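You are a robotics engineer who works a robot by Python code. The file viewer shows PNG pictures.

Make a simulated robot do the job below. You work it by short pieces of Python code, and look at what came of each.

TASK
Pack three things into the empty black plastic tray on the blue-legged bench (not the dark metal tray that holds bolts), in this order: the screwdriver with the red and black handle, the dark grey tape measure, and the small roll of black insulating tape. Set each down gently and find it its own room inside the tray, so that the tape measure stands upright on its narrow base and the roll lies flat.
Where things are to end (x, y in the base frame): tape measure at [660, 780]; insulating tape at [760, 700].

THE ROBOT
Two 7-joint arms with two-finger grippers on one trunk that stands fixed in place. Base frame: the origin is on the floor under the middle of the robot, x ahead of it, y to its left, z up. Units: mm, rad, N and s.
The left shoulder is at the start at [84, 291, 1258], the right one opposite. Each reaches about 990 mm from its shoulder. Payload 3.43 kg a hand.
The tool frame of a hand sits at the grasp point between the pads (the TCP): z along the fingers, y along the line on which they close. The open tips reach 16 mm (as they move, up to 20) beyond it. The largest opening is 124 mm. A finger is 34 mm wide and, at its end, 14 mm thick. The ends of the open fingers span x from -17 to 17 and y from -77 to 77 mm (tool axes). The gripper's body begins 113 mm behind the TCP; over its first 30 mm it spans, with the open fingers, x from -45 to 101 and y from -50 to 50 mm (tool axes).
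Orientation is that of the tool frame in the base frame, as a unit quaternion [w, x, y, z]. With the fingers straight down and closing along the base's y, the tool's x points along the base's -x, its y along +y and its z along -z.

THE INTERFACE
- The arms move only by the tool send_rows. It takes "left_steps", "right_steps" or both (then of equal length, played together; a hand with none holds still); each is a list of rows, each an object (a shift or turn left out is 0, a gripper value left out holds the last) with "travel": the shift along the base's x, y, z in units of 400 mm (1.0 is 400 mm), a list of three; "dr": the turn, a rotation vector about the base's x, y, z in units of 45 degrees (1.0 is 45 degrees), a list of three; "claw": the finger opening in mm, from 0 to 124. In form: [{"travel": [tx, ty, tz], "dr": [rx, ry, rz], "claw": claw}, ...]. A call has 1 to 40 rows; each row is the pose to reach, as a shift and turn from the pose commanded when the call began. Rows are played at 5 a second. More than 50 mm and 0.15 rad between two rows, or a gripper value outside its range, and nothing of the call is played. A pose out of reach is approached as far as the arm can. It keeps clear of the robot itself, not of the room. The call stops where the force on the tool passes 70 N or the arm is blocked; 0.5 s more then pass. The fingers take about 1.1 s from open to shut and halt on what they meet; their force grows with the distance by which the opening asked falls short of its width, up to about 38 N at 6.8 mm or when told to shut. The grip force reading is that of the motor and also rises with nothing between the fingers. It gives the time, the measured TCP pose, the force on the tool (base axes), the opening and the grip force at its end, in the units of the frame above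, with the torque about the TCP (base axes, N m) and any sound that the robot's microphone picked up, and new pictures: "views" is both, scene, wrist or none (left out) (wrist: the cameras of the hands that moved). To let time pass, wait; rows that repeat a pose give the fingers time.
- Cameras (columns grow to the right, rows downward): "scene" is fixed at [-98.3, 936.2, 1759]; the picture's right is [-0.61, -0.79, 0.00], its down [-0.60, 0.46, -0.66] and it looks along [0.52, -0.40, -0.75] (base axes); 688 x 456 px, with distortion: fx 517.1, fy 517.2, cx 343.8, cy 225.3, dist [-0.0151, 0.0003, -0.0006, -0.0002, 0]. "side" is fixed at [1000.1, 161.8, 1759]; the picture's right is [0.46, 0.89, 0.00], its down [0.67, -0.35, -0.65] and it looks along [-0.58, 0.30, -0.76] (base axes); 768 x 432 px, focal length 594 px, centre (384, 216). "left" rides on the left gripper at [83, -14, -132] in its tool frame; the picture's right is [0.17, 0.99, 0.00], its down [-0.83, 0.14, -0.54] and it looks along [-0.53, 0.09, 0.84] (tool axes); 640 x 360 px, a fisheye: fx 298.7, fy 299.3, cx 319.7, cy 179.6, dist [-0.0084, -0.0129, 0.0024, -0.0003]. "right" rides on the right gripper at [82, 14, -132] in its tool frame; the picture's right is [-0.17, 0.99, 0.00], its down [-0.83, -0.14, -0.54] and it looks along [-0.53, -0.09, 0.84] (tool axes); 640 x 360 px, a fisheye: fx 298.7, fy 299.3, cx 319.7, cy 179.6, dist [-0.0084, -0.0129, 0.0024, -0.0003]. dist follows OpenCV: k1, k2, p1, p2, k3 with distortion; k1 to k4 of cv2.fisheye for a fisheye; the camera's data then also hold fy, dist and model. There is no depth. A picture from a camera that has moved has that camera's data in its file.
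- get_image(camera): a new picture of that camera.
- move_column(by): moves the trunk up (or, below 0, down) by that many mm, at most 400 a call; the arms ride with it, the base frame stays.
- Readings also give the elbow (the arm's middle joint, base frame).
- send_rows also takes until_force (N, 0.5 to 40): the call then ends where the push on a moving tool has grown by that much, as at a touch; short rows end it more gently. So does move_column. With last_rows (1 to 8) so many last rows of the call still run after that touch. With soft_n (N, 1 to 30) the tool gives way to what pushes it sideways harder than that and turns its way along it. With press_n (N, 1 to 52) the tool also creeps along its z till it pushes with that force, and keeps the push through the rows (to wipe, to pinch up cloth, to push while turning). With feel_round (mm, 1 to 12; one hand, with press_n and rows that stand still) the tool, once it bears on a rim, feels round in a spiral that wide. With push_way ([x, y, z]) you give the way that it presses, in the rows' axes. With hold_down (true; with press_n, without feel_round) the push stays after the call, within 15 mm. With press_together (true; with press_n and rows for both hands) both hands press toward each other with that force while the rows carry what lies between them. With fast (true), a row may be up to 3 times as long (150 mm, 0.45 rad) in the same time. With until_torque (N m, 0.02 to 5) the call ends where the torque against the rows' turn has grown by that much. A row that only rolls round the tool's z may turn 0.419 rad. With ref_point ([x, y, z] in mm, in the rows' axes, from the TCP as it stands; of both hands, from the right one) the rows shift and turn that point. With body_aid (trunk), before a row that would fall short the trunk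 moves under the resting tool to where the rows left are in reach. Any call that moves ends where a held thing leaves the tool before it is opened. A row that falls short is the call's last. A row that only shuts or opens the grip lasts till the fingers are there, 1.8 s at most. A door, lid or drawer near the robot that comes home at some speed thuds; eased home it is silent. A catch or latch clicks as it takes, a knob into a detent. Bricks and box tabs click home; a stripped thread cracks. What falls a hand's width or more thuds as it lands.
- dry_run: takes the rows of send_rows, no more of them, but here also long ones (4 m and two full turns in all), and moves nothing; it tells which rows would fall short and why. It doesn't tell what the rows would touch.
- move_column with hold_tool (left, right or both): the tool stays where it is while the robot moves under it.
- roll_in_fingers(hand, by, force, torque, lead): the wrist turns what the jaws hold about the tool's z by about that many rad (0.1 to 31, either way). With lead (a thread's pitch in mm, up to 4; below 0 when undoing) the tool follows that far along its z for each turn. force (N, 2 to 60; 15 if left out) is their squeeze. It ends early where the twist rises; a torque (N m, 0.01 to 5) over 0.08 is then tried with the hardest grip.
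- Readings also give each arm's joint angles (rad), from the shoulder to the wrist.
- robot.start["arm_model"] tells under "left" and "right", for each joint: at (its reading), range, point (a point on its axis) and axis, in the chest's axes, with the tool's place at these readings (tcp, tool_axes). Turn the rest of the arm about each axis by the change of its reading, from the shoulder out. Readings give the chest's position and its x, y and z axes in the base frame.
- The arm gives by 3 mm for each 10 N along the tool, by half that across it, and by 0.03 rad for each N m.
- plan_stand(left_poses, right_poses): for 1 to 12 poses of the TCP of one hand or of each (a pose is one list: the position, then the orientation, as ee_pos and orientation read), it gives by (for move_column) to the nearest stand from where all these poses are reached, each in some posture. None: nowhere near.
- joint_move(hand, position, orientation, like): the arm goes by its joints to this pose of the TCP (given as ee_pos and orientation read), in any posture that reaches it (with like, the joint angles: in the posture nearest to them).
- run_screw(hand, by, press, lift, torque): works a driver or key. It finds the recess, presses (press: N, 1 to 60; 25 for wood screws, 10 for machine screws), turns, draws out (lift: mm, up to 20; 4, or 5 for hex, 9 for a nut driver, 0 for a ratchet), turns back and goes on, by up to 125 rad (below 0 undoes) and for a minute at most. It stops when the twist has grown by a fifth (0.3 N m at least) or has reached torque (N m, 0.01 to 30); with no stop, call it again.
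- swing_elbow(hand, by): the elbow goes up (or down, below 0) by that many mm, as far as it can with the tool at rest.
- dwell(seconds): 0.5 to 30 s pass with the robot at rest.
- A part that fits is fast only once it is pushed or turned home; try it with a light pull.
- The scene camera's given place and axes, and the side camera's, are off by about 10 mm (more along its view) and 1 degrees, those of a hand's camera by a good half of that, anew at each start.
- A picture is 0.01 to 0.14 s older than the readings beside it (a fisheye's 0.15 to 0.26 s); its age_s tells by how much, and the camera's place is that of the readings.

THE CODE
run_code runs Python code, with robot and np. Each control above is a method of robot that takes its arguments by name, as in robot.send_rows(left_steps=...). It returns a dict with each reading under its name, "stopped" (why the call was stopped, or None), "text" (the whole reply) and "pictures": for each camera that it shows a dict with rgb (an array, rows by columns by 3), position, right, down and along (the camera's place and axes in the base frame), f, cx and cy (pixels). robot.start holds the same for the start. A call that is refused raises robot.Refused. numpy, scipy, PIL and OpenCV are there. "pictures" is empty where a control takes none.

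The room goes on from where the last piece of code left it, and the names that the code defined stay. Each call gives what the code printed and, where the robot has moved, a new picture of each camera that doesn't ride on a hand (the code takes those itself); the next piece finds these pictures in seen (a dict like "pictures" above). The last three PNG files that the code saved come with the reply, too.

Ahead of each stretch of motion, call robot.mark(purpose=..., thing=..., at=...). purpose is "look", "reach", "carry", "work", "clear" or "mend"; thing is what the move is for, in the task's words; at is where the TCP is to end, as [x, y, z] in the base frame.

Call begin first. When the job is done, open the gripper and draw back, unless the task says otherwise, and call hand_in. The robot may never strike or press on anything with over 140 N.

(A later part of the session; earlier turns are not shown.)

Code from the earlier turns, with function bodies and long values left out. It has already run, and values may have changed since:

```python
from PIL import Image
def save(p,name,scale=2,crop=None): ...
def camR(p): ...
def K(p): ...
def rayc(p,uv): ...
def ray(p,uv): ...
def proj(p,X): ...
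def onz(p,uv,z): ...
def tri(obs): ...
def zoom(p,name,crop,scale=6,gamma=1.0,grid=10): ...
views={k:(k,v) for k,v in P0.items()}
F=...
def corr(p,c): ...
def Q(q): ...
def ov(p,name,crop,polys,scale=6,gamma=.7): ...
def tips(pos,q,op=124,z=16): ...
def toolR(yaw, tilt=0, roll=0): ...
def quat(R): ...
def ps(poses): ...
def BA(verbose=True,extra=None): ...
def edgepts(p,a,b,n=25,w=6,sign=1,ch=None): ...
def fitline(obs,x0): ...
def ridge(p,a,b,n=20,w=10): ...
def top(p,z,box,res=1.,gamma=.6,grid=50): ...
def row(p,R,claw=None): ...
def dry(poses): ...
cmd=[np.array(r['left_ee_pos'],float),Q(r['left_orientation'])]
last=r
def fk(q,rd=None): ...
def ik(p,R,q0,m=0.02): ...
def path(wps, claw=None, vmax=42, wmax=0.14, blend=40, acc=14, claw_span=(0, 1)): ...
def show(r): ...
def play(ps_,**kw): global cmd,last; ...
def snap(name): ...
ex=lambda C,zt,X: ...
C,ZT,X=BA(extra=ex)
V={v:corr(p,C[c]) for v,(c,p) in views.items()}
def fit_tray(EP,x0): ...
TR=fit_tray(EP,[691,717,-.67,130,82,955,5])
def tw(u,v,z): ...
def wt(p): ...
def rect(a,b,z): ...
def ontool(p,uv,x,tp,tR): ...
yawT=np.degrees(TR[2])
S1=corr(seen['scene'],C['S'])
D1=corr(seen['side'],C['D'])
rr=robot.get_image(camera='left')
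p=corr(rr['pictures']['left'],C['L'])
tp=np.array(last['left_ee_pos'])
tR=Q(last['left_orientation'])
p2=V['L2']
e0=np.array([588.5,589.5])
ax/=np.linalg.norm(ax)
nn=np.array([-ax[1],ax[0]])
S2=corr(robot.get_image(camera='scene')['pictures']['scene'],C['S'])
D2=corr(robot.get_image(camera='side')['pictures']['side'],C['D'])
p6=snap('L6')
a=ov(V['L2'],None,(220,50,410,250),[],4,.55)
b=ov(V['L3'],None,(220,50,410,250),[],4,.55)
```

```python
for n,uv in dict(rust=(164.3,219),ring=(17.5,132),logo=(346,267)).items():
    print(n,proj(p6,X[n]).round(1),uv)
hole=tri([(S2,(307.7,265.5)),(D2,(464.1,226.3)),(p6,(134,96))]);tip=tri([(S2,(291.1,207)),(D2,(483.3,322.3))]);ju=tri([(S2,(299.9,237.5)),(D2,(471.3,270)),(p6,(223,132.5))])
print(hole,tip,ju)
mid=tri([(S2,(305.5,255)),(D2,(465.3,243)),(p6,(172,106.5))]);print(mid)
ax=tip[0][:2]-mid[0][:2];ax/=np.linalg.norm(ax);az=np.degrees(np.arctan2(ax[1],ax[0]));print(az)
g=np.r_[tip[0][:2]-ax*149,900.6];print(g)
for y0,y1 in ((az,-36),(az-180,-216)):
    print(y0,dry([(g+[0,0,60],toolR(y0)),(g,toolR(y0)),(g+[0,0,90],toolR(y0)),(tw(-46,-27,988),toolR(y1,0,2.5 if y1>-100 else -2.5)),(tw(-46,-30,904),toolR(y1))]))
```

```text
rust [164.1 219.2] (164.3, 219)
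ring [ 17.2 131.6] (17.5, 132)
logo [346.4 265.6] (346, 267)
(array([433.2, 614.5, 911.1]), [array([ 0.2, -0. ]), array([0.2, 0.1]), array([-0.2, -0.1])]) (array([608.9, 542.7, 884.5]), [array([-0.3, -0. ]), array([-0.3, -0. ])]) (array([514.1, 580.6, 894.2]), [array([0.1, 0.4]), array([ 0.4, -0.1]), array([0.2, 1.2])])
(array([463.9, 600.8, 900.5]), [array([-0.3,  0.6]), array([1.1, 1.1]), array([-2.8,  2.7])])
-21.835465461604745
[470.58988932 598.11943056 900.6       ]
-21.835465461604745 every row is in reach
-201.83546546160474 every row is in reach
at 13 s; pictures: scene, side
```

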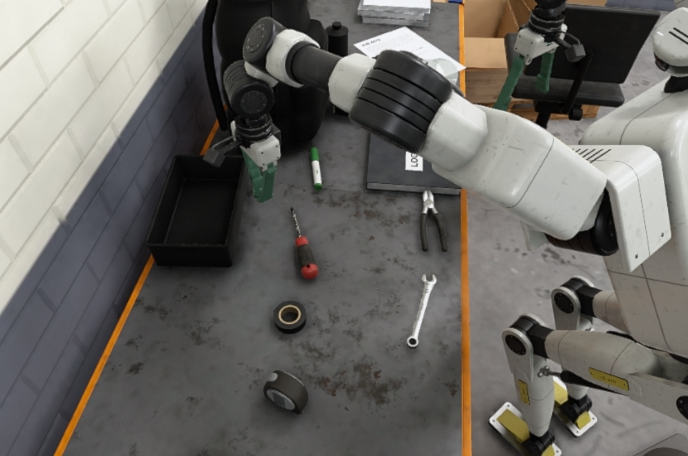

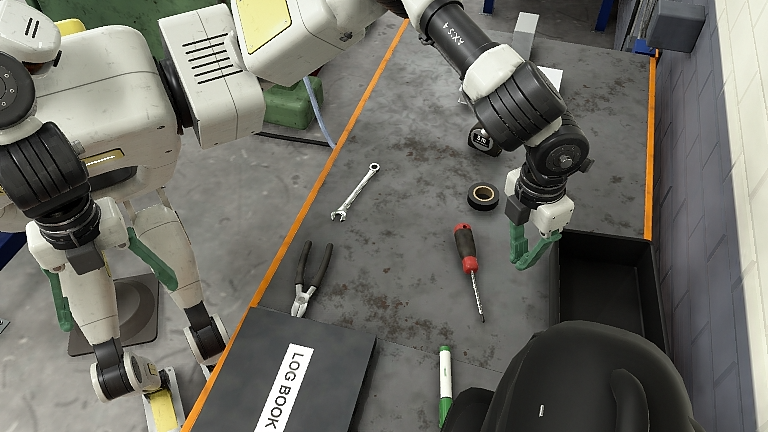

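```python
g=np.r_[tip[0][:2]-ax*147,900.8];Rg=toolR(az)
robot.mark(purpose='mend',thing='screwdriver with the red and black handle',at=g.round().tolist())
pp=path([(g+[0,0,75],Rg),(g,Rg)],claw=52,claw_span=(0,.5),acc=10,blend=35)
r=play(pp)
p=snap('L7');a=ov(p,None,(200,30,440,330),[],3,.6)
Image.fromarray(a).save('a.png')
tp=np.array(last['left_ee_pos']);tR=Q(last['left_orientation'])
```

```text
{'stopped': None, 'time': 16.1, 'left_ee_pos': [472.9, 596.3, 901.5], 'left_contact_force': [-0.6, 0.2, -0.5], 'left_torque': [0.01, 0.0, -0.01], 'left_opening': 52.4, 'left_gripper_force': 0.1, 'left_joint angles': [0.295, 2.126, 0.07, 1.855, -1.114, 0.408, 1.686], 'left_elbow': [202.2, 617.5, 1319.2]}
  > left joints allow a turn about the tool's z of: [4.887, -1.396]
  err [ 0.5 -1.1  0.7] [ 0.2  -0.16 -0.07]
at 16 s; pictures: scene, side, a.png
```

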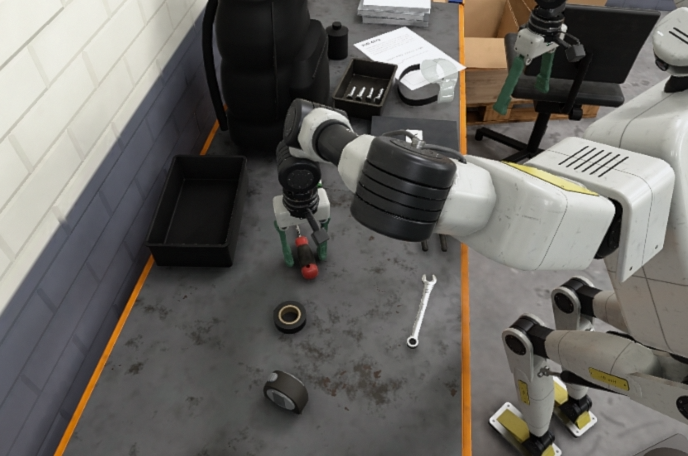

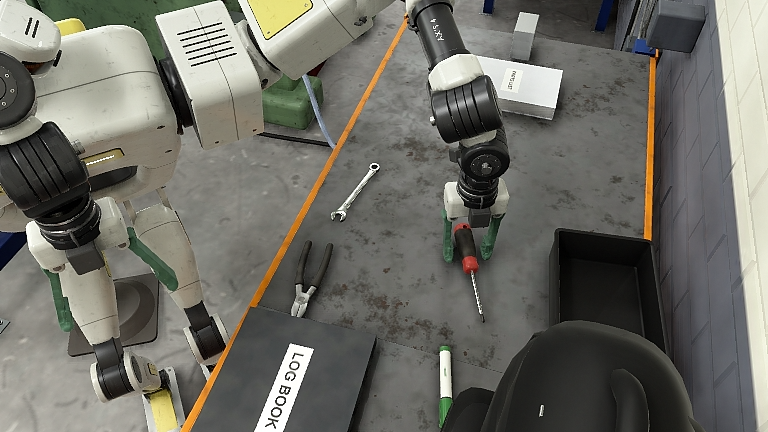

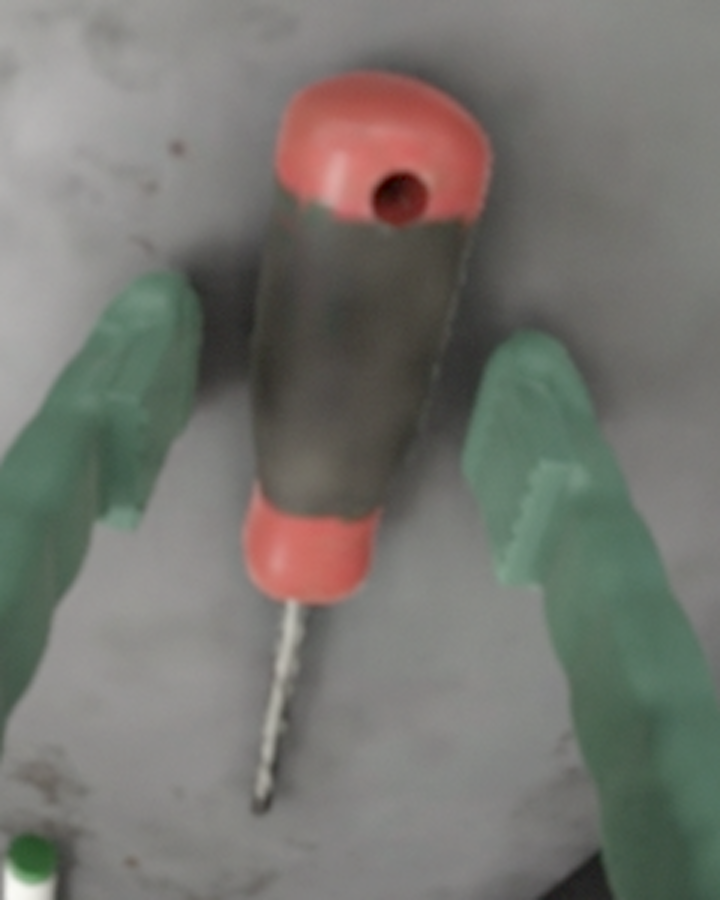

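```python
g=g+Rg.apply([0,1.2,1.3])
r=play([(g,Rg,40),(g,Rg,29)])
p=snap('L8');b=ov(p,None,(200,30,440,330),[],3,.6)
Image.fromarray(np.hstack([a,b])).save('a.png')
```

```text
{'stopped': None, 'time': 17.2, 'left_ee_pos': [474.0, 597.3, 900.7], 'left_contact_force': [0.3, 0.5, -0.5], 'left_torque': [0.04, 0.01, -0.02], 'left_opening': 31.3, 'left_gripper_force': 10.9, 'left_joint angles': [0.293, 2.126, 0.07, 1.854, -1.112, 0.407, 1.684], 'left_elbow': [202.2, 617.5, 1319.2]}
  > left joints allow a turn about the tool's z of: [4.887, -1.396]
  err [ 1.1 -1.2  1.2] [ 0.2  -0.16 -0.07]
at 17 s; pictures: scene, side, a.png
```

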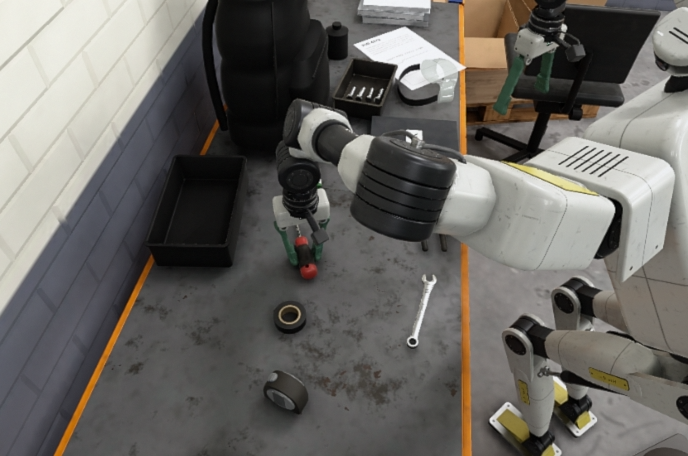

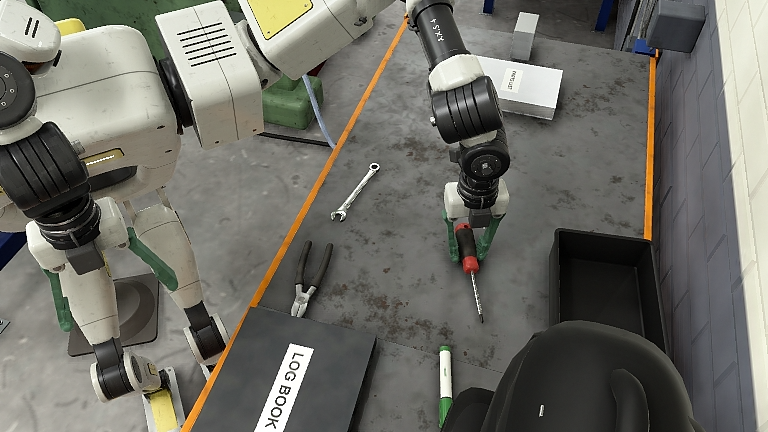

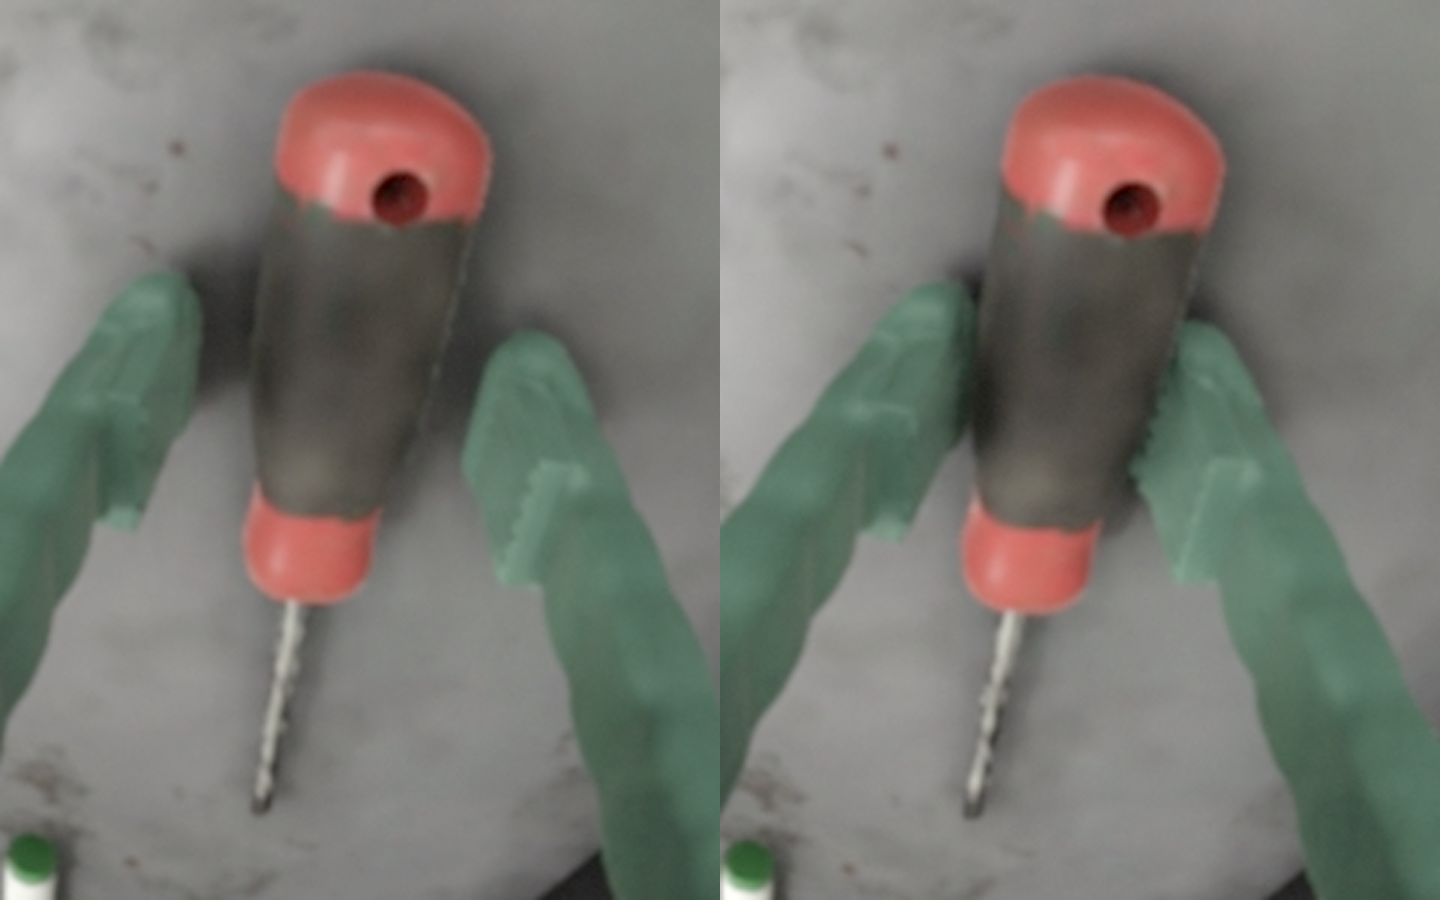

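```python
robot.mark(purpose='carry',thing='screwdriver with the red and black handle',at=tw(-46,-30,904).round().tolist())
r=play(path([(g+[3,3,25],Rg)],vmax=10,acc=4))
p=snap('L9');c=ov(p,None,(200,30,440,330),[],3,.6)
Image.fromarray(np.hstack([b,c])).save('a.png')
```

```text
{'stopped': None, 'time': 18.5, 'left_ee_pos': [476.6, 600.9, 925.3], 'left_contact_force': [-0.3, -0.4, -1.0], 'left_torque': [0.01, 0.03, 0.03], 'left_opening': 31.3, 'left_gripper_force': 10.7, 'left_joint angles': [0.323, 2.155, 0.073, 1.826, -1.141, 0.459, 1.662], 'left_elbow': [201.3, 610.9, 1331.1]}
  > left joints allow a turn about the tool's z of: [4.887, -1.396]
  err [ 0.7 -0.6  0.8] [ 0.2  -0.16 -0.07]
at 19 s; pictures: scene, side, a.png
```

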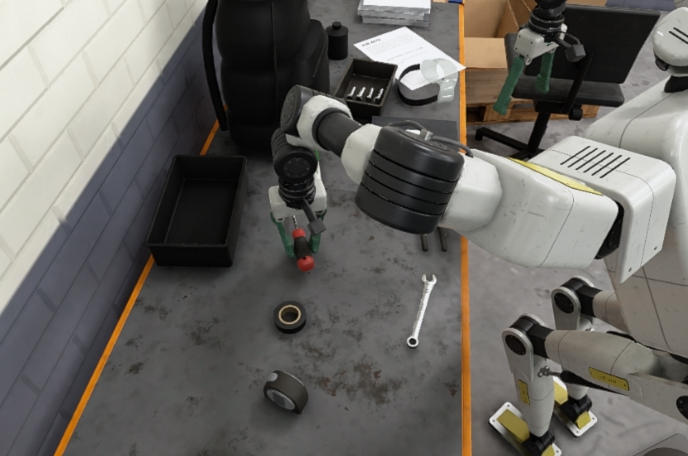

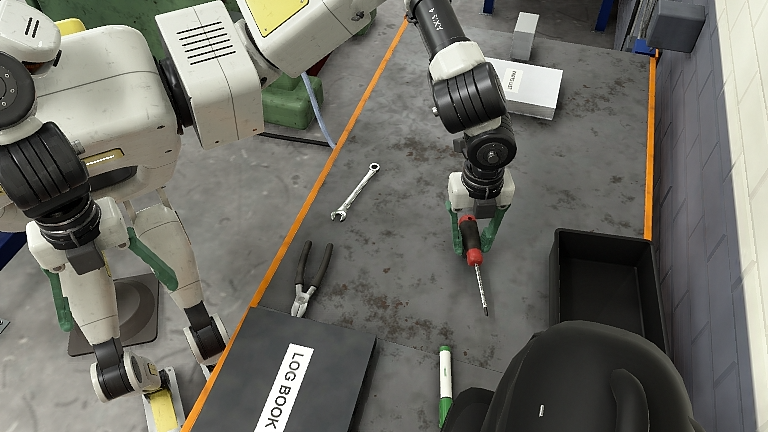

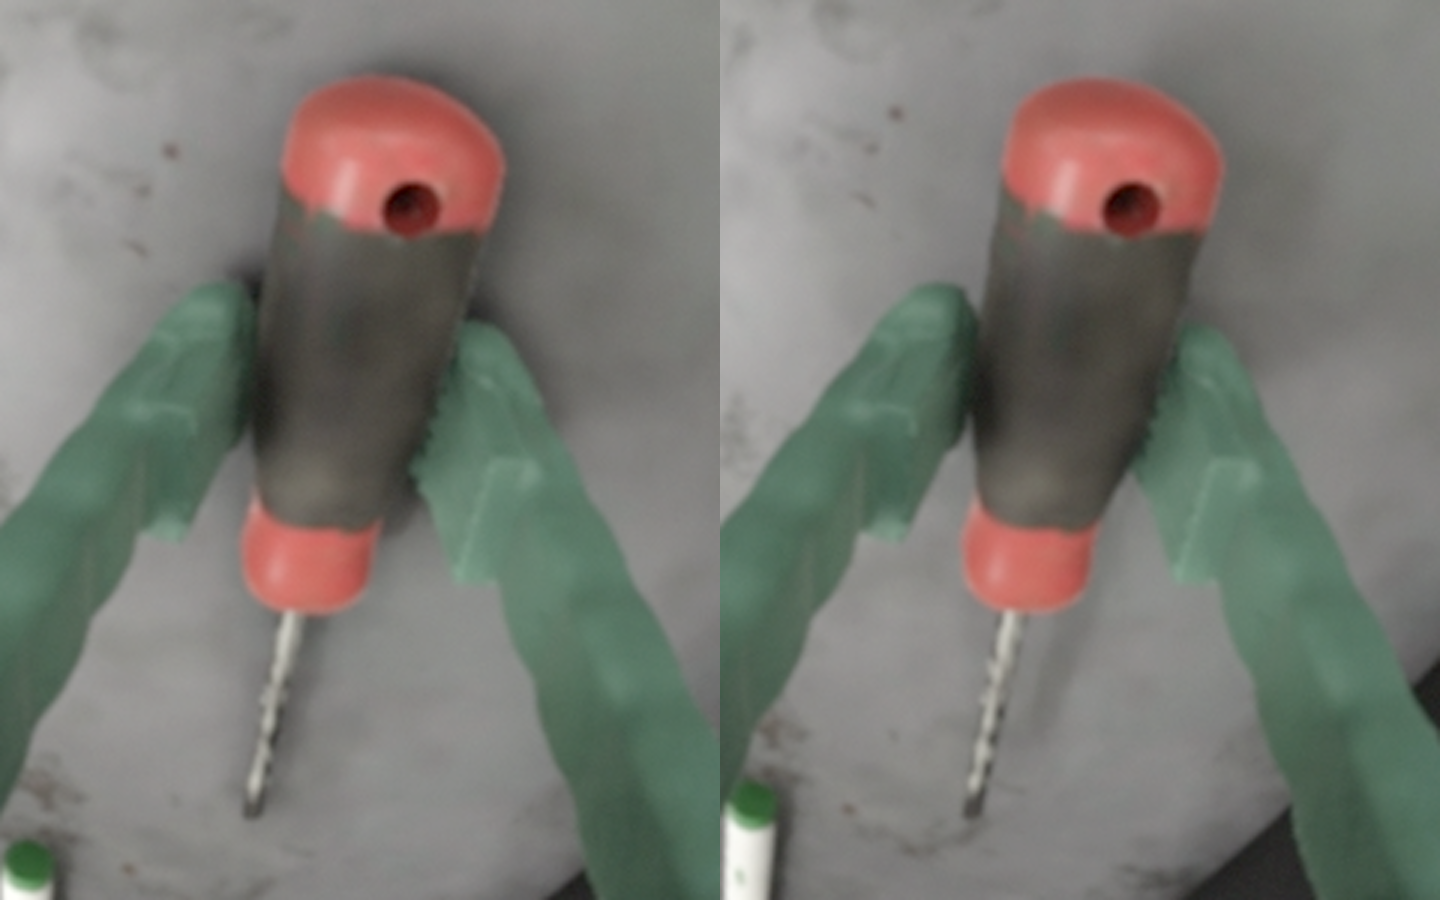

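```python
def rect(a,b,z,n=12):
    c=[(a,b),(-a,b),(-a,-b),(a,-b),(a,b)]
    return np.array([tw(c[i][0]+(c[i+1][0]-c[i][0])*k/n,c[i][1]+(c[i+1][1]-c[i][1])*k/n,z) for i in range(4) for k in range(n)])
pl=[rect(TR[3],TR[4],TR[5]),(rect(123,75,ZT+3),(0,255,0)),(rect(123,76,TR[5]),(0,255,255))]
pp=path([(tw(-90,-185,992),toolR(-26)),(tw(-45,-27,990),toolR(-35.5,0,2))],blend=40,vmax=25,acc=7)
d=dry(pp);print(len(pp),d)
if d.startswith('every'):
    r=play(pp)
    p=snap('L10')
    ov(p,'a.png',(0,0,640,360),pl,2,.55)
```

```text
14 every row is in reach
{'stopped': None, 'time': 21.8, 'left_ee_pos': [640.2, 720.3, 990.5], 'left_contact_force': [0.1, 1.1, -0.9], 'left_torque': [0.06, 0.06, 0.0], 'left_opening': 31.3, 'left_gripper_force': 10.5, 'left_joint angles': [-0.314, 2.539, -0.028, 0.757, -0.922, 1.15, 1.108], 'left_elbow': [384.5, 511.7, 1295.7]}
  > left joints allow a turn about the tool's z of: [4.363, -2.269]
  err [ 0.6 -2.3  0.5] [ 0.35 -0.19 -0.03]
at 22 s; pictures: scene, side, a.png
```

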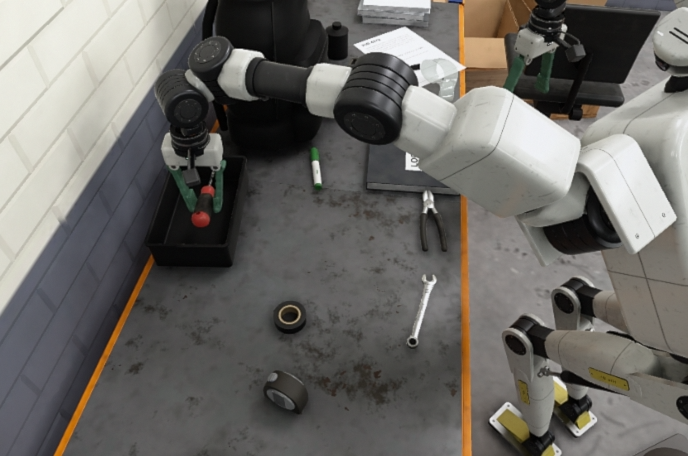

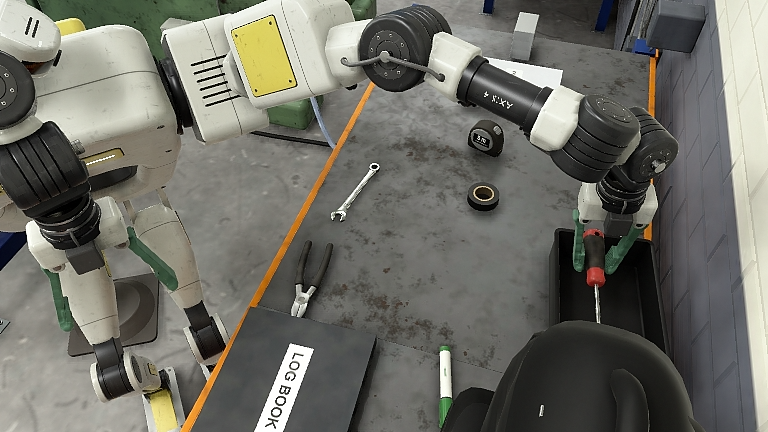

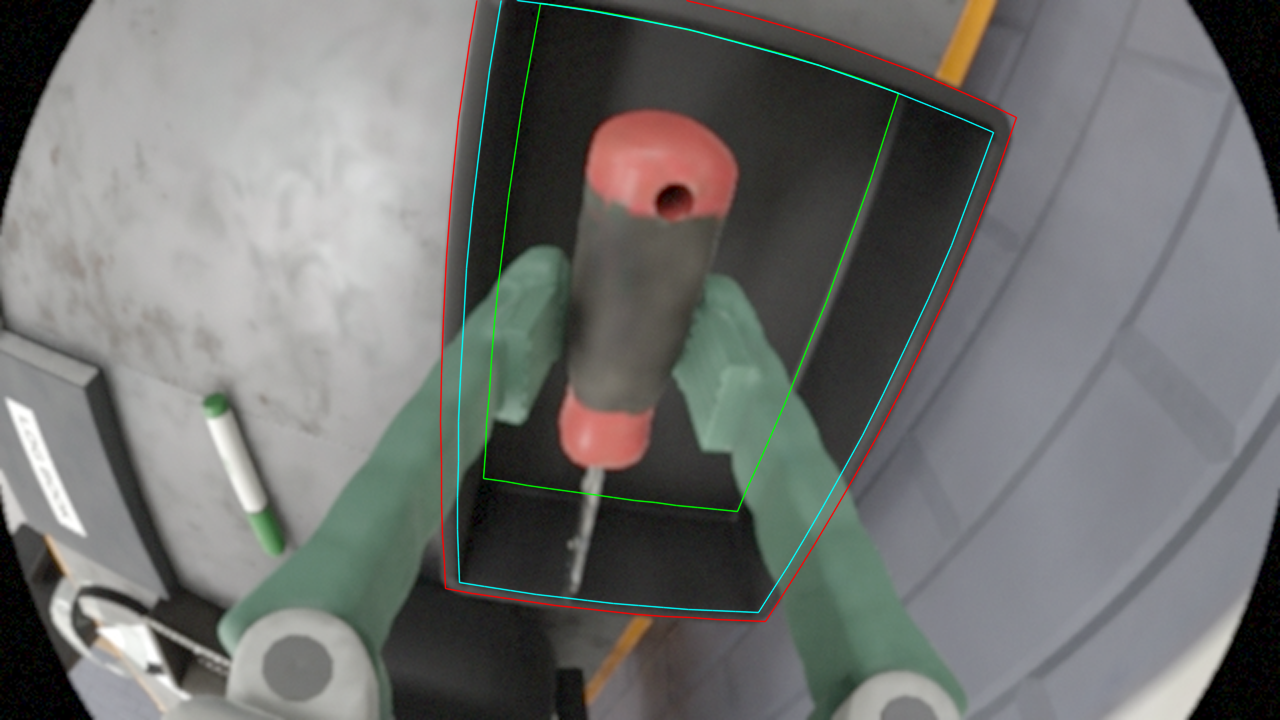

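```python
D3=corr(seen['side'],C['D']);S3=corr(seen['scene'],C['S'])
Rp=toolR(-35.5)
pp=path([(tw(-45,-28,914),Rp)],vmax=20,acc=6);d=dry(pp);print(d)
r=play(pp)
if not r['stopped'] and np.linalg.norm(r['left_contact_force'])<3:
    r=play([(tw(-45,-28,z),Rp,None) for z in np.arange(912,899,-1.5)],until_force=2.0)
p=snap('L11');ov(p,'a.png',(0,0,640,360),pl,2,.55);print(wt(last['left_ee_pos']))
```

```text
every row is in reach
{'stopped': None, 'time': 23.7, 'left_ee_pos': [639.1, 720.5, 916.1], 'left_contact_force': [0.1, -0.1, -1.0], 'left_torque': [0.02, 0.02, 0.0], 'left_opening': 31.3, 'left_gripper_force': 10.4, 'left_joint angles': [-0.422, 2.477, 0.08, 0.778, -0.871, 1.056, 1.155], 'left_elbow': [384.4, 526.3, 1256.1]}
  > left joints allow a turn about the tool's z of: [4.887, -2.269]
  err [ 0.1 -1.3  2.1] [ 0.29  0.15 -0.03]
{'stopped': "stopped in row 8 (left hand): the force on the tool changed by as much as was asked; the commanded pose now lies on the row's line, as far along as the tool got", 'time': 25.8, 'left_ee_pos': [639.8, 720.5, 905.4], 'left_contact_force': [0.5, -0.4, -0.5], 'left_torque': [0.02, 0.02, 0.0], 'left_opening': 31.3, 'left_gripper_force': 10.5, 'left_joint angles': [-0.433, 2.468, 0.096, 0.785, -0.864, 1.037, 1.162], 'left_elbow': [385.2, 529.2, 1256.5]}
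  > left joints allow a turn about the tool's z of: [4.887, -2.269]
  > stopped in row 8 (left hand): the force on the tool changed by as much as was asked; the commanded pose now lies on the row's line, as far along as the tool got
  err [ 0.8 -1.3  5.4] [ 0.25  0.04 -0.03]
[-43.6 -28.6]
at 26 s; pictures: scene, side, a.png
```

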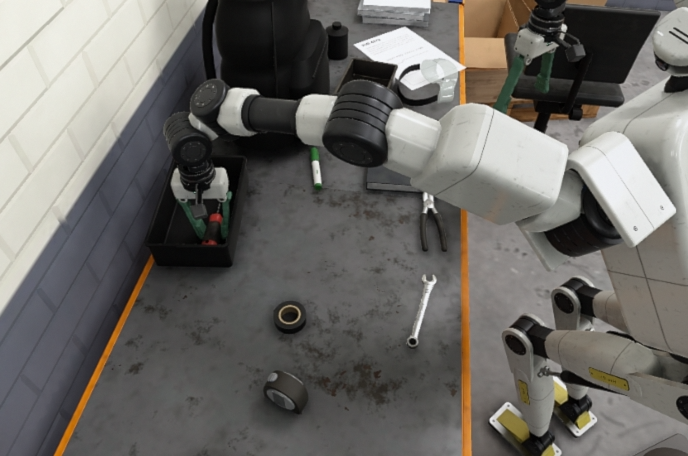

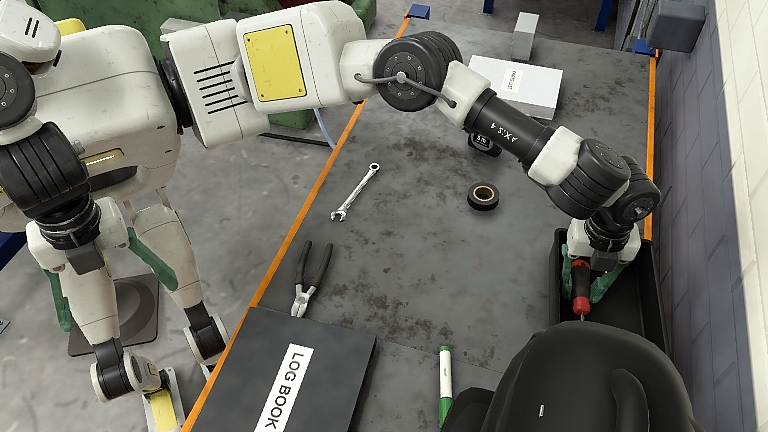

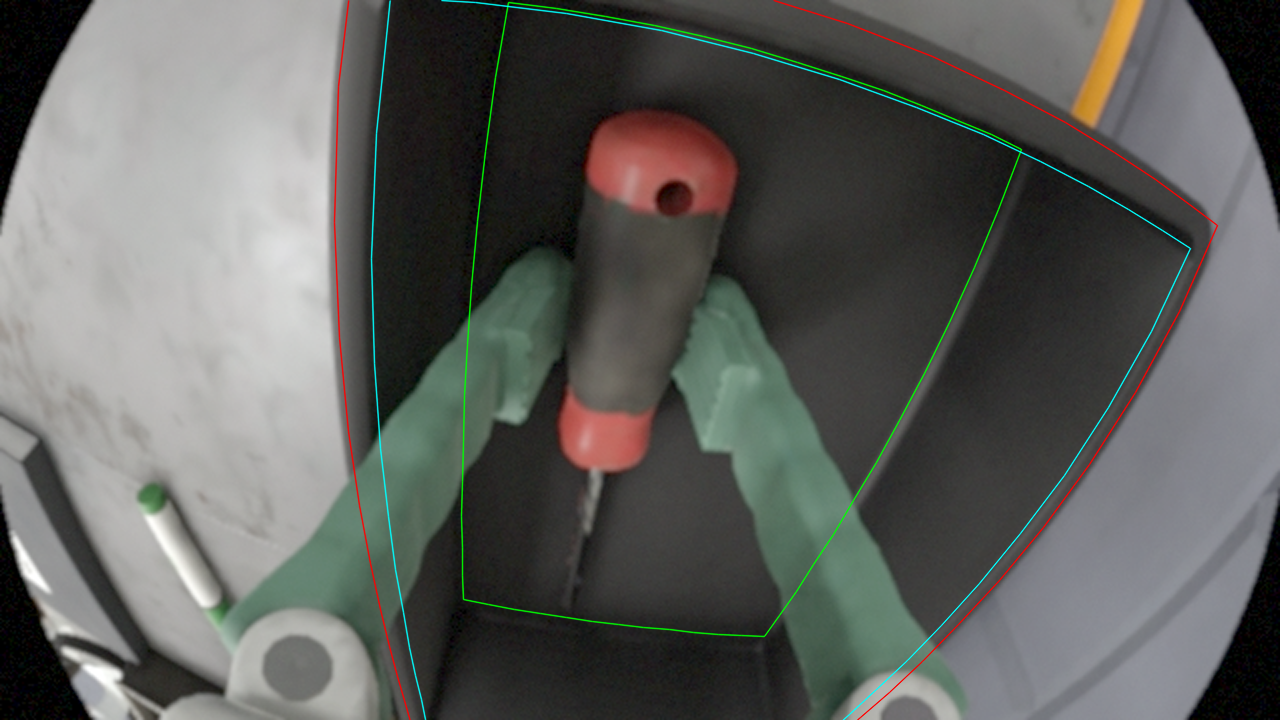

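```python
zoom(D3,'a.png',(455,108,515,168),14,.6,5)
print(onz(D3,(468,145),ZT),onz(D3,(494,156),ZT),onz(D3,(501.5,149),ZT),onz(S3,(298.5,413.3),ZT),onz(S3,(265,396.5),ZT))
print(tri([(S3,(285.5,391)),(D3,(485.5,138.5))]))
```

```text
[218.39414616 764.51596902 879.80949835] [274.11508785 794.76315378 879.80949835] [263.26497163 821.76245766 879.80949835] [206.50710764 790.06856038 879.80949835] [265.37022262 820.20983216 879.80949835]
(array([242. , 790.8, 906.1]), [array([0.1, 0. ]), array([0.1, 0. ])])
at 26 s; pictures: a.png
```

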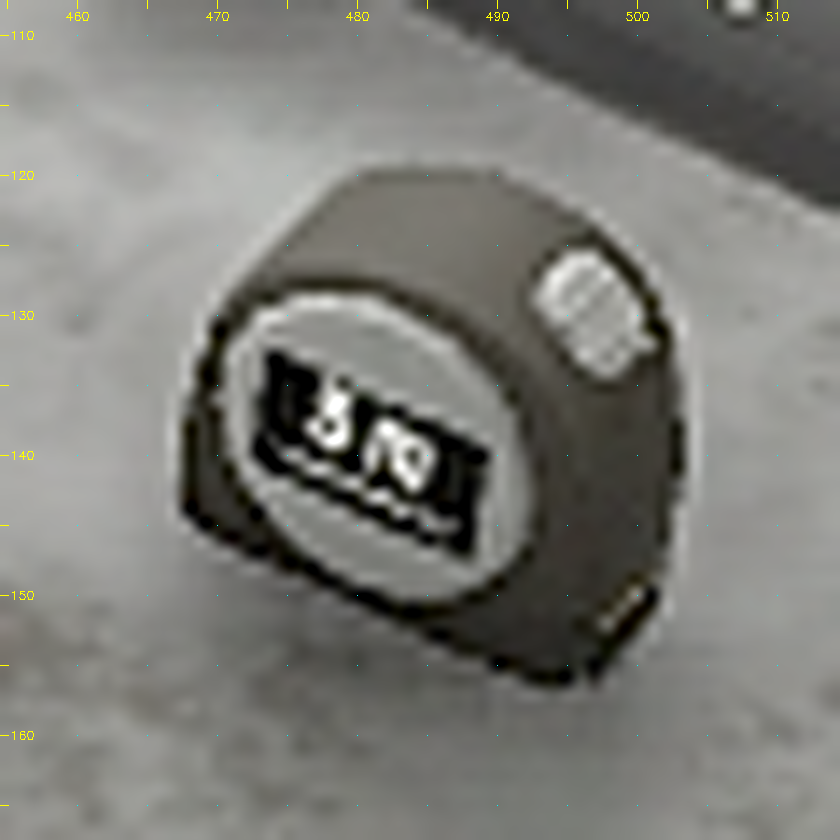

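```python
tmc=np.array([240.7,792.6]);tma=28.;TT=15
Rt=toolR(tma-180,-TT);gt=np.r_[tmc,920]-Rt.apply([0,0,10]);hov=gt-Rt.apply([0,0,65])
Rtp=toolR(yawT-90,-TT);gp=np.array([660,780,925.])-Rtp.apply([0,0,10])
p0=cmd[0].copy();up=tw(-45,-27,990)
print(dry([(up,toolR(-35.5,0,2)),(hov,Rt),(gt,Rt),(gt+[0,0,90],Rt),(gp+[-15,-20,85],Rtp),(gp+[0,0,45],Rtp),(gp,Rtp)]))
robot.mark(purpose='clear',thing='screwdriver with the red and black handle',at=up.round().tolist())
r=play([(p0,cmd[1],39)])
if np.linalg.norm(r['left_contact_force'])<4:
    r=play(path([(up,toolR(-35.5,0,2))],vmax=30,acc=9))
p=snap('L12');ov(p,'a.png',(0,0,640,360),pl,2,.55)
```

```text
every row is in reach
{'stopped': None, 'time': 26.3, 'left_ee_pos': [639.8, 720.4, 905.6], 'left_contact_force': [-0.2, 0.0, -0.4], 'left_torque': [-0.02, -0.02, 0.03], 'left_opening': 38.6, 'left_gripper_force': 0.1, 'left_joint angles': [-0.433, 2.468, 0.096, 0.785, -0.864, 1.037, 1.162], 'left_elbow': [385.2, 529.2, 1256.5]}
  > left joints allow a turn about the tool's z of: [4.887, -2.269]
  err [ 0.  -0.1  0.2] [0. 0. 0.]
{'stopped': None, 'time': 27.9, 'left_ee_pos': [639.5, 722.5, 989.9], 'left_contact_force': [-0.2, -0.1, -0.1], 'left_torque': [-0.02, -0.01, 0.01], 'left_opening': 38.6, 'left_gripper_force': 0.1, 'left_joint angles': [-0.319, 2.536, -0.037, 0.749, -0.909, 1.169, 1.112], 'left_elbow': [384.9, 512.6, 1291.9]}
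  > left joints allow a turn about the tool's z of: [4.363, -2.269]
  err [-0.1 -0.1 -0.1] [-0.35 -0.09  0.22]
at 28 s; pictures: scene, side, a.png
```

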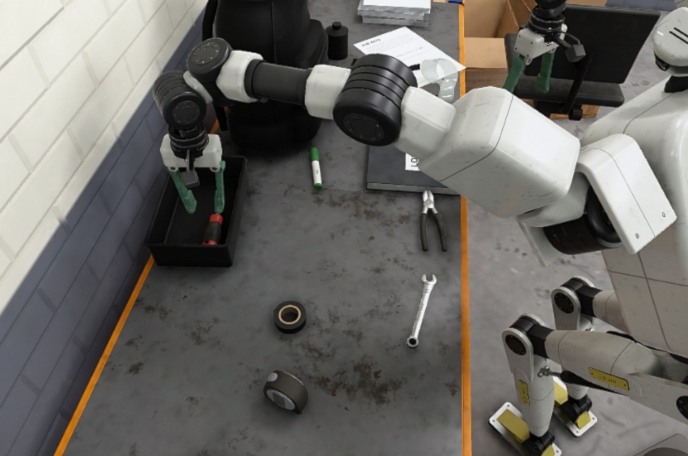

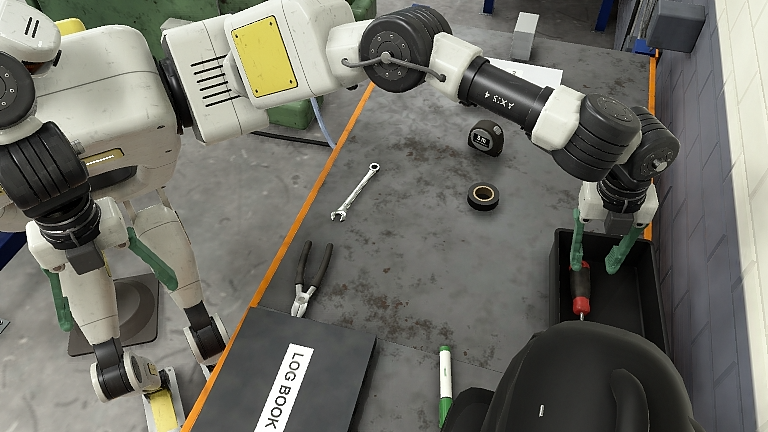

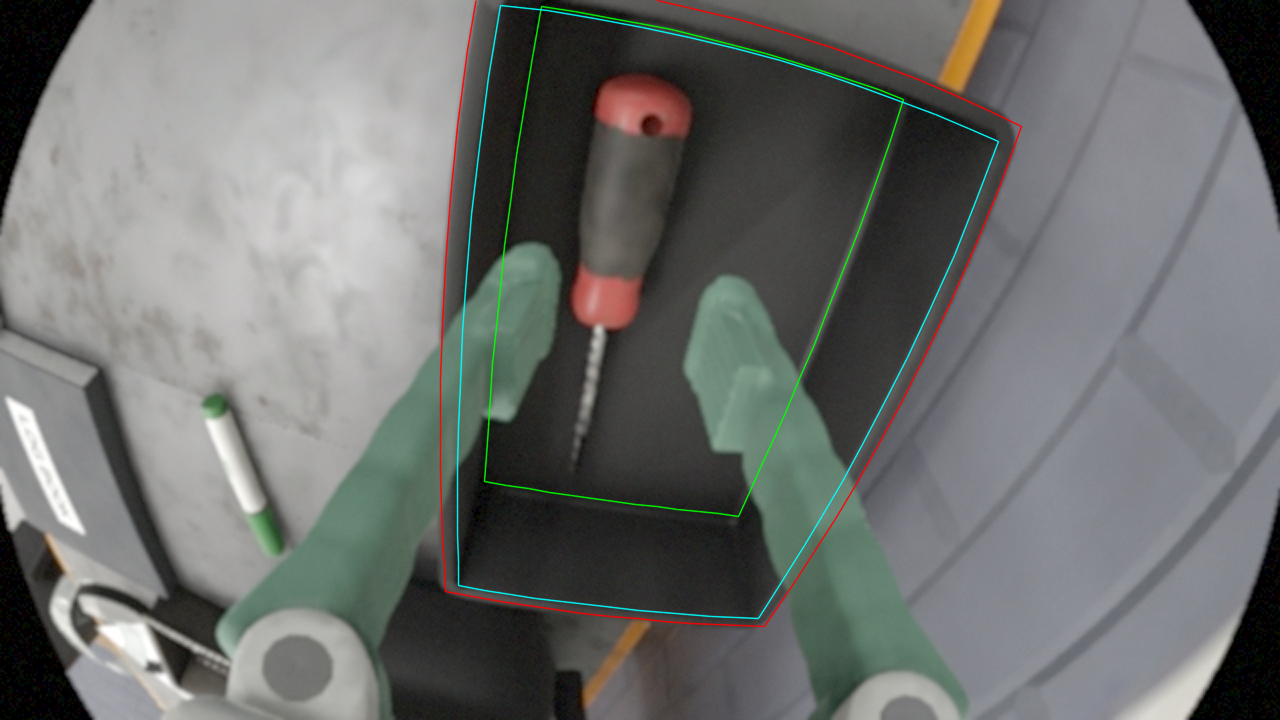

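```python
for uv in [(692,110),(684,150),(672,200),(658,245),(638,300),(596,100),(581,200)]: print(wt(onz(p,(uv[0]/2,uv[1]/2),900)),end=' ')
print('tip',wt(onz(p,(287,235),890)))
robot.mark(purpose='reach',thing='dark grey tape measure',at=gt.round().tolist())
pp=path([((cmd[0]+hov)/2+[0,-15,14],toolR(-90,-TT/2)),(hov,Rt)],claw=70,blend=200,claw_span=(.2,.9));d=dry(pp);print(len(pp),d)
if d.startswith('every'):
    r=play(pp)
    p=snap('L13')
    def tmbox(c,a,z0,hl=34,hw=17,h=67):
        u=np.array([np.cos(np.radians(a)),np.sin(np.radians(a)),0]);w=np.array([-u[1],u[0],0]);c=np.r_[c[:2],z0]
        return [np.array([c+s*hw*w+hl*u]+[c+s*hw*w+hl*np.cos(t)*u+[0,0,h-hl+hl*np.sin(t)] for t in np.linspace(0,np.pi,15)]+[c+s*hw*w-hl*u]) for s in (1,-1)]
    ov(p,'a.png',(0,0,640,360),tmbox(tmc,tma,ZT)+[X['roll'],X['ring'],X['button']],2,.7)
    zoom(p,'b.png',(220,40,420,240),5,.7)
```

```text
[-95.2 -11.7] [-79.5 -11. ] [-59.1 -10.8] [-39.7 -11.9] [-14.  -14.6] [-91.7 -46.5] [-52.3 -45. ] tip [ 96.7 -25.8]
18 every row is in reach
{'stopped': None, 'time': 31.9, 'left_ee_pos': [222.9, 782.7, 992.1], 'left_contact_force': [0.3, -0.8, 0.5], 'left_torque': [0.01, -0.02, -0.02], 'left_opening': 69.6, 'left_gripper_force': 0.0, 'left_joint angles': [1.36, 2.447, -1.073, 1.878, -0.955, 0.48, -1.257], 'left_elbow': [-67.1, 559.0, 1355.3]}
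  > left joints allow a turn about the tool's z of: [1.745, -4.363]
  err [-0.7 -0.8 -0.3] [-0.15  0.05 -0.36]
at 32 s; pictures: scene, side, a.png, b.png
```

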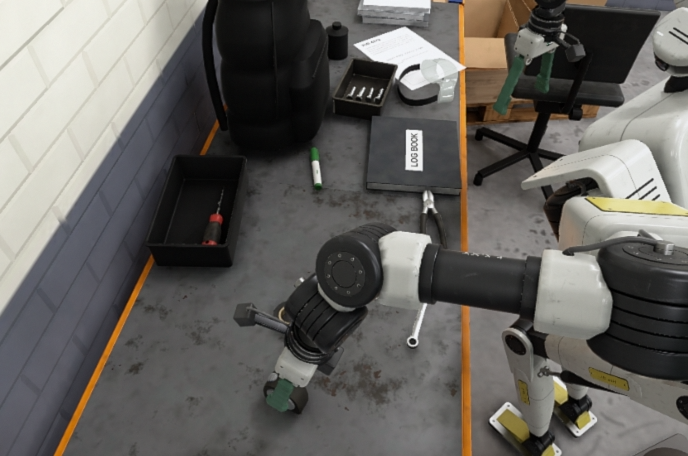

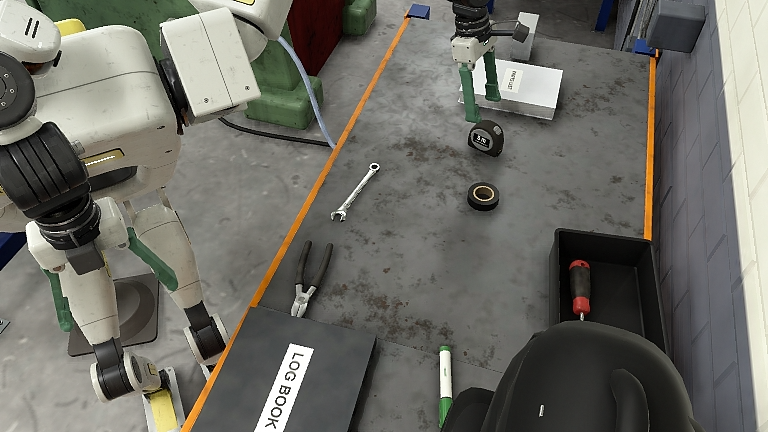

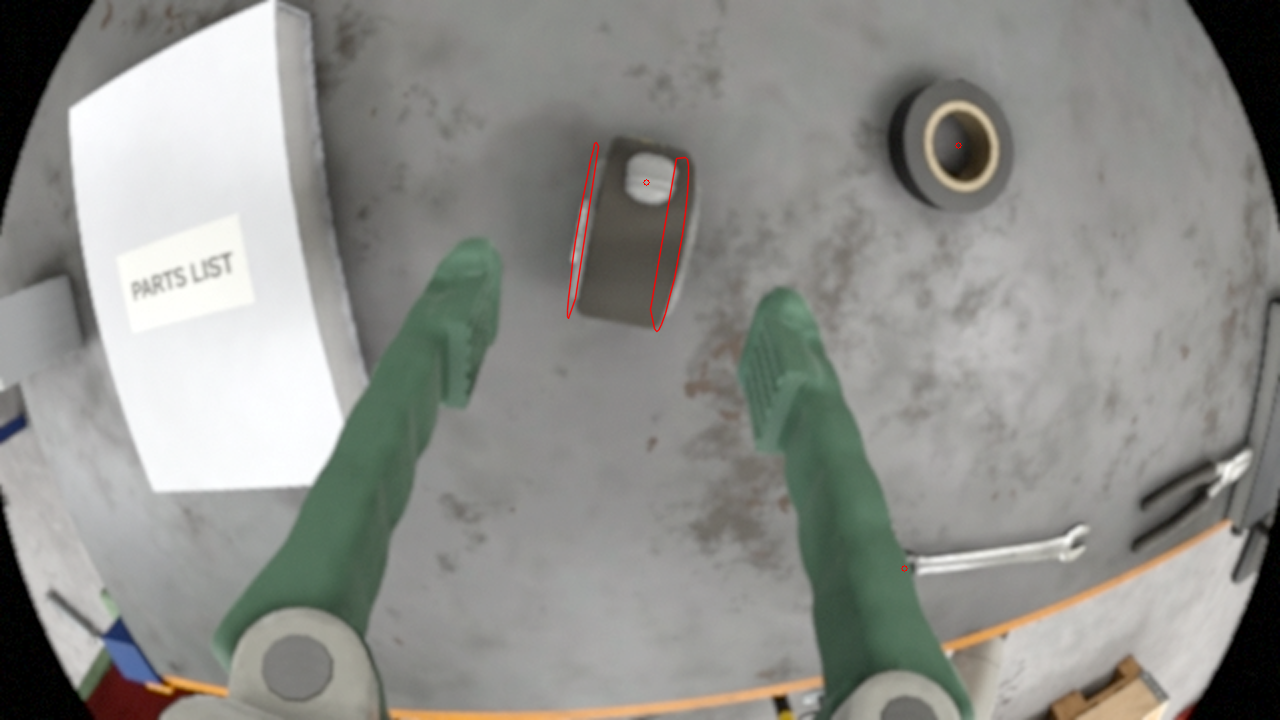

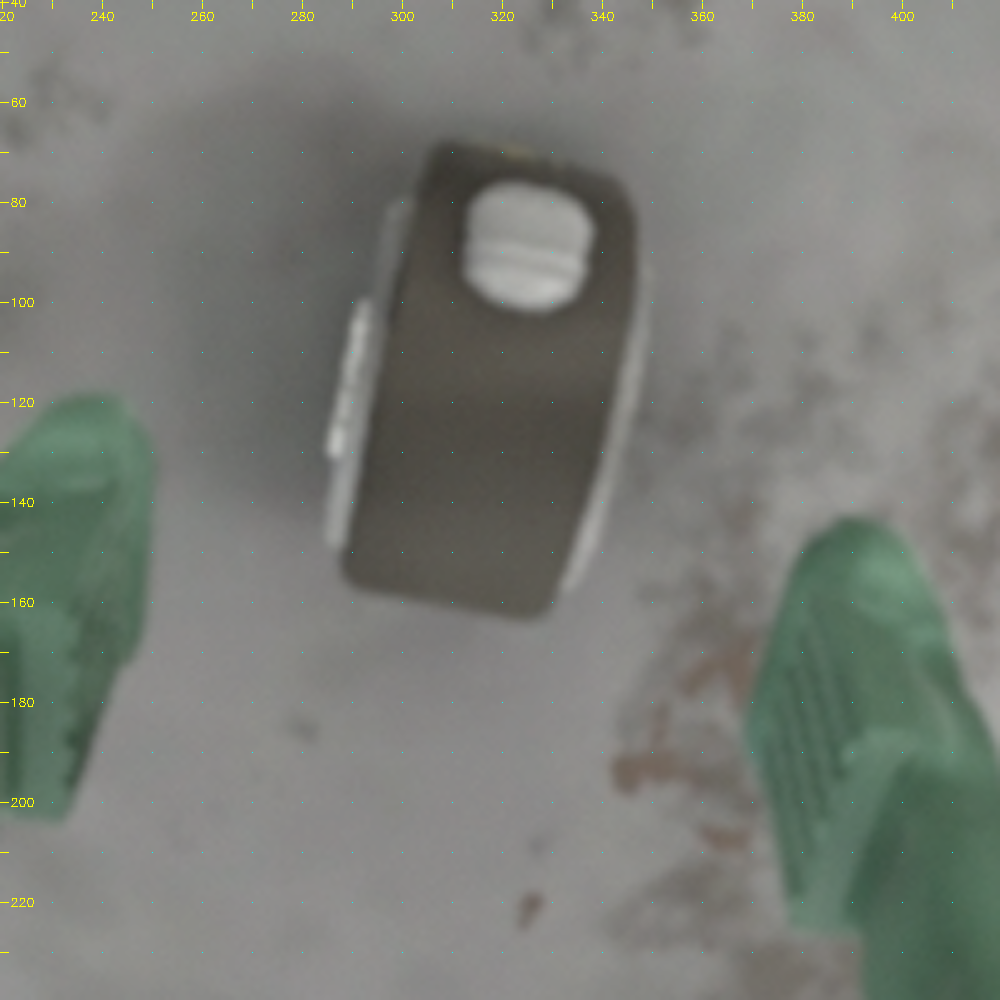

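```python
ua=np.array([np.cos(np.radians(tma)),np.sin(np.radians(tma))]);wa=np.array([-ua[1],ua[0]])
def tmf(P): d=P[:2]-tmc;return np.round([d@ua,d@wa],1)
for n,uv,z in [('front',(325,70),905),('frontL',(306,68),912),('frontR',(343,75.5),912),('rear',(308,161),926),('rearL',(289,155),926),('rearR',(329,163),926),('plateL1',(297.5,81),913),('plateL2',(284.5,148),925),('clip1',(291,100),930),('clip2',(285,130),930),('plateR',(346.5,123),938),('bodyR',(342.5,123),946),('bodyL',(295,116),946)]:
    print(n,tmf(onz(p,uv,z)))
b=tri([(V['S'],F['button']['S']),(V['D'],F['button']['D']),(p,(325.3,89))]);print(b,tmf(b[0]))
print(tri([(V['S'],F['roll']['S']),(V['D'],F['roll']['D']),(V['L1'],F['roll']['L1']),(p,(480.7,73))]),onz(p,(480.7,73),898.5))
```

```text
front [38.1 -3.8]
frontL [36.9 10.9]
frontR [ 36.  -17.6]
rear [-30.8  -1.6]
rearL [-28.4  13. ]
rearR [-29.9 -17.3]
plateL1 [26.1 15.5]
plateL2 [-23.9  17. ]
clip1 [12.  17.3]
clip2 [-9.8 18.3]
plateR [  3.  -22.9]
bodyR [  3.4 -19.1]
bodyL [ 2.9 12.3]
(array([262.5, 800.3, 941.4]), [array([-0.1, -0.6]), array([-0.1,  0.2]), array([-1.6,  0.7])]) [22.9 -3.4]
(array([368.8, 701. , 898. ]), [array([ 0.4, -0.5]), array([-0.2,  0.3]), array([-0.7,  0.1]), array([-1.2, -0.8])]) [368.95953861 699.76842289 898.5       ]
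at 32 s; pictures: none, as the robot has not moved
```

```python
tmc=tmc+2*ua-2*wa;tma=27.4
Rt=toolR(tma-180+.3,-TT);gt=np.r_[tmc,918]-Rt.apply([0,0,10])
robot.mark(purpose='reach',thing='dark grey tape measure',at=gt.round().tolist())
r=play(path([(gt+[.5,.5,0],Rt)],claw=58,vmax=22,acc=7))
pa=snap('L14')
if np.linalg.norm(r['left_contact_force'])<3:
    r=play([(cmd[0],Rt,35)])
p=snap('L15')
Image.fromarray(np.hstack([ov(pa,None,(200,30,440,330),tmbox(tmc,tma,ZT),3,.6),ov(p,None,(200,30,440,330),[],3,.6)])).save('a.png')
```

```text
{'stopped': None, 'time': 33.5, 'left_ee_pos': [241.2, 791.5, 927.7], 'left_contact_force': [0.4, 0.8, -0.2], 'left_torque': [-0.03, -0.02, 0.0], 'left_opening': 57.7, 'left_gripper_force': 0.0, 'left_joint angles': [1.379, 2.332, -1.176, 1.873, -0.881, 0.361, -1.237], 'left_elbow': [-51.5, 592.0, 1326.5]}
  > left joints allow a turn about the tool's z of: [1.92, -4.363]
  err [-0.4  0.4  0. ] [-0.4   0.11 -0.09]
{'stopped': None, 'time': 34.3, 'left_ee_pos': [241.2, 791.6, 927.7], 'left_contact_force': [0.1, -0.1, -0.5], 'left_torque': [-0.01, -0.04, -0.02], 'left_opening': 35.4, 'left_gripper_force': 0.1, 'left_joint angles': [1.379, 2.334, -1.176, 1.873, -0.88, 0.361, -1.237], 'left_elbow': [-51.5, 592.0, 1326.5]}
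  > left joints allow a turn about the tool's z of: [1.92, -4.363]
  err [-0.4  0.5  0. ] [-0.4   0.11 -0.09]
at 34 s; pictures: scene, side, a.png
```

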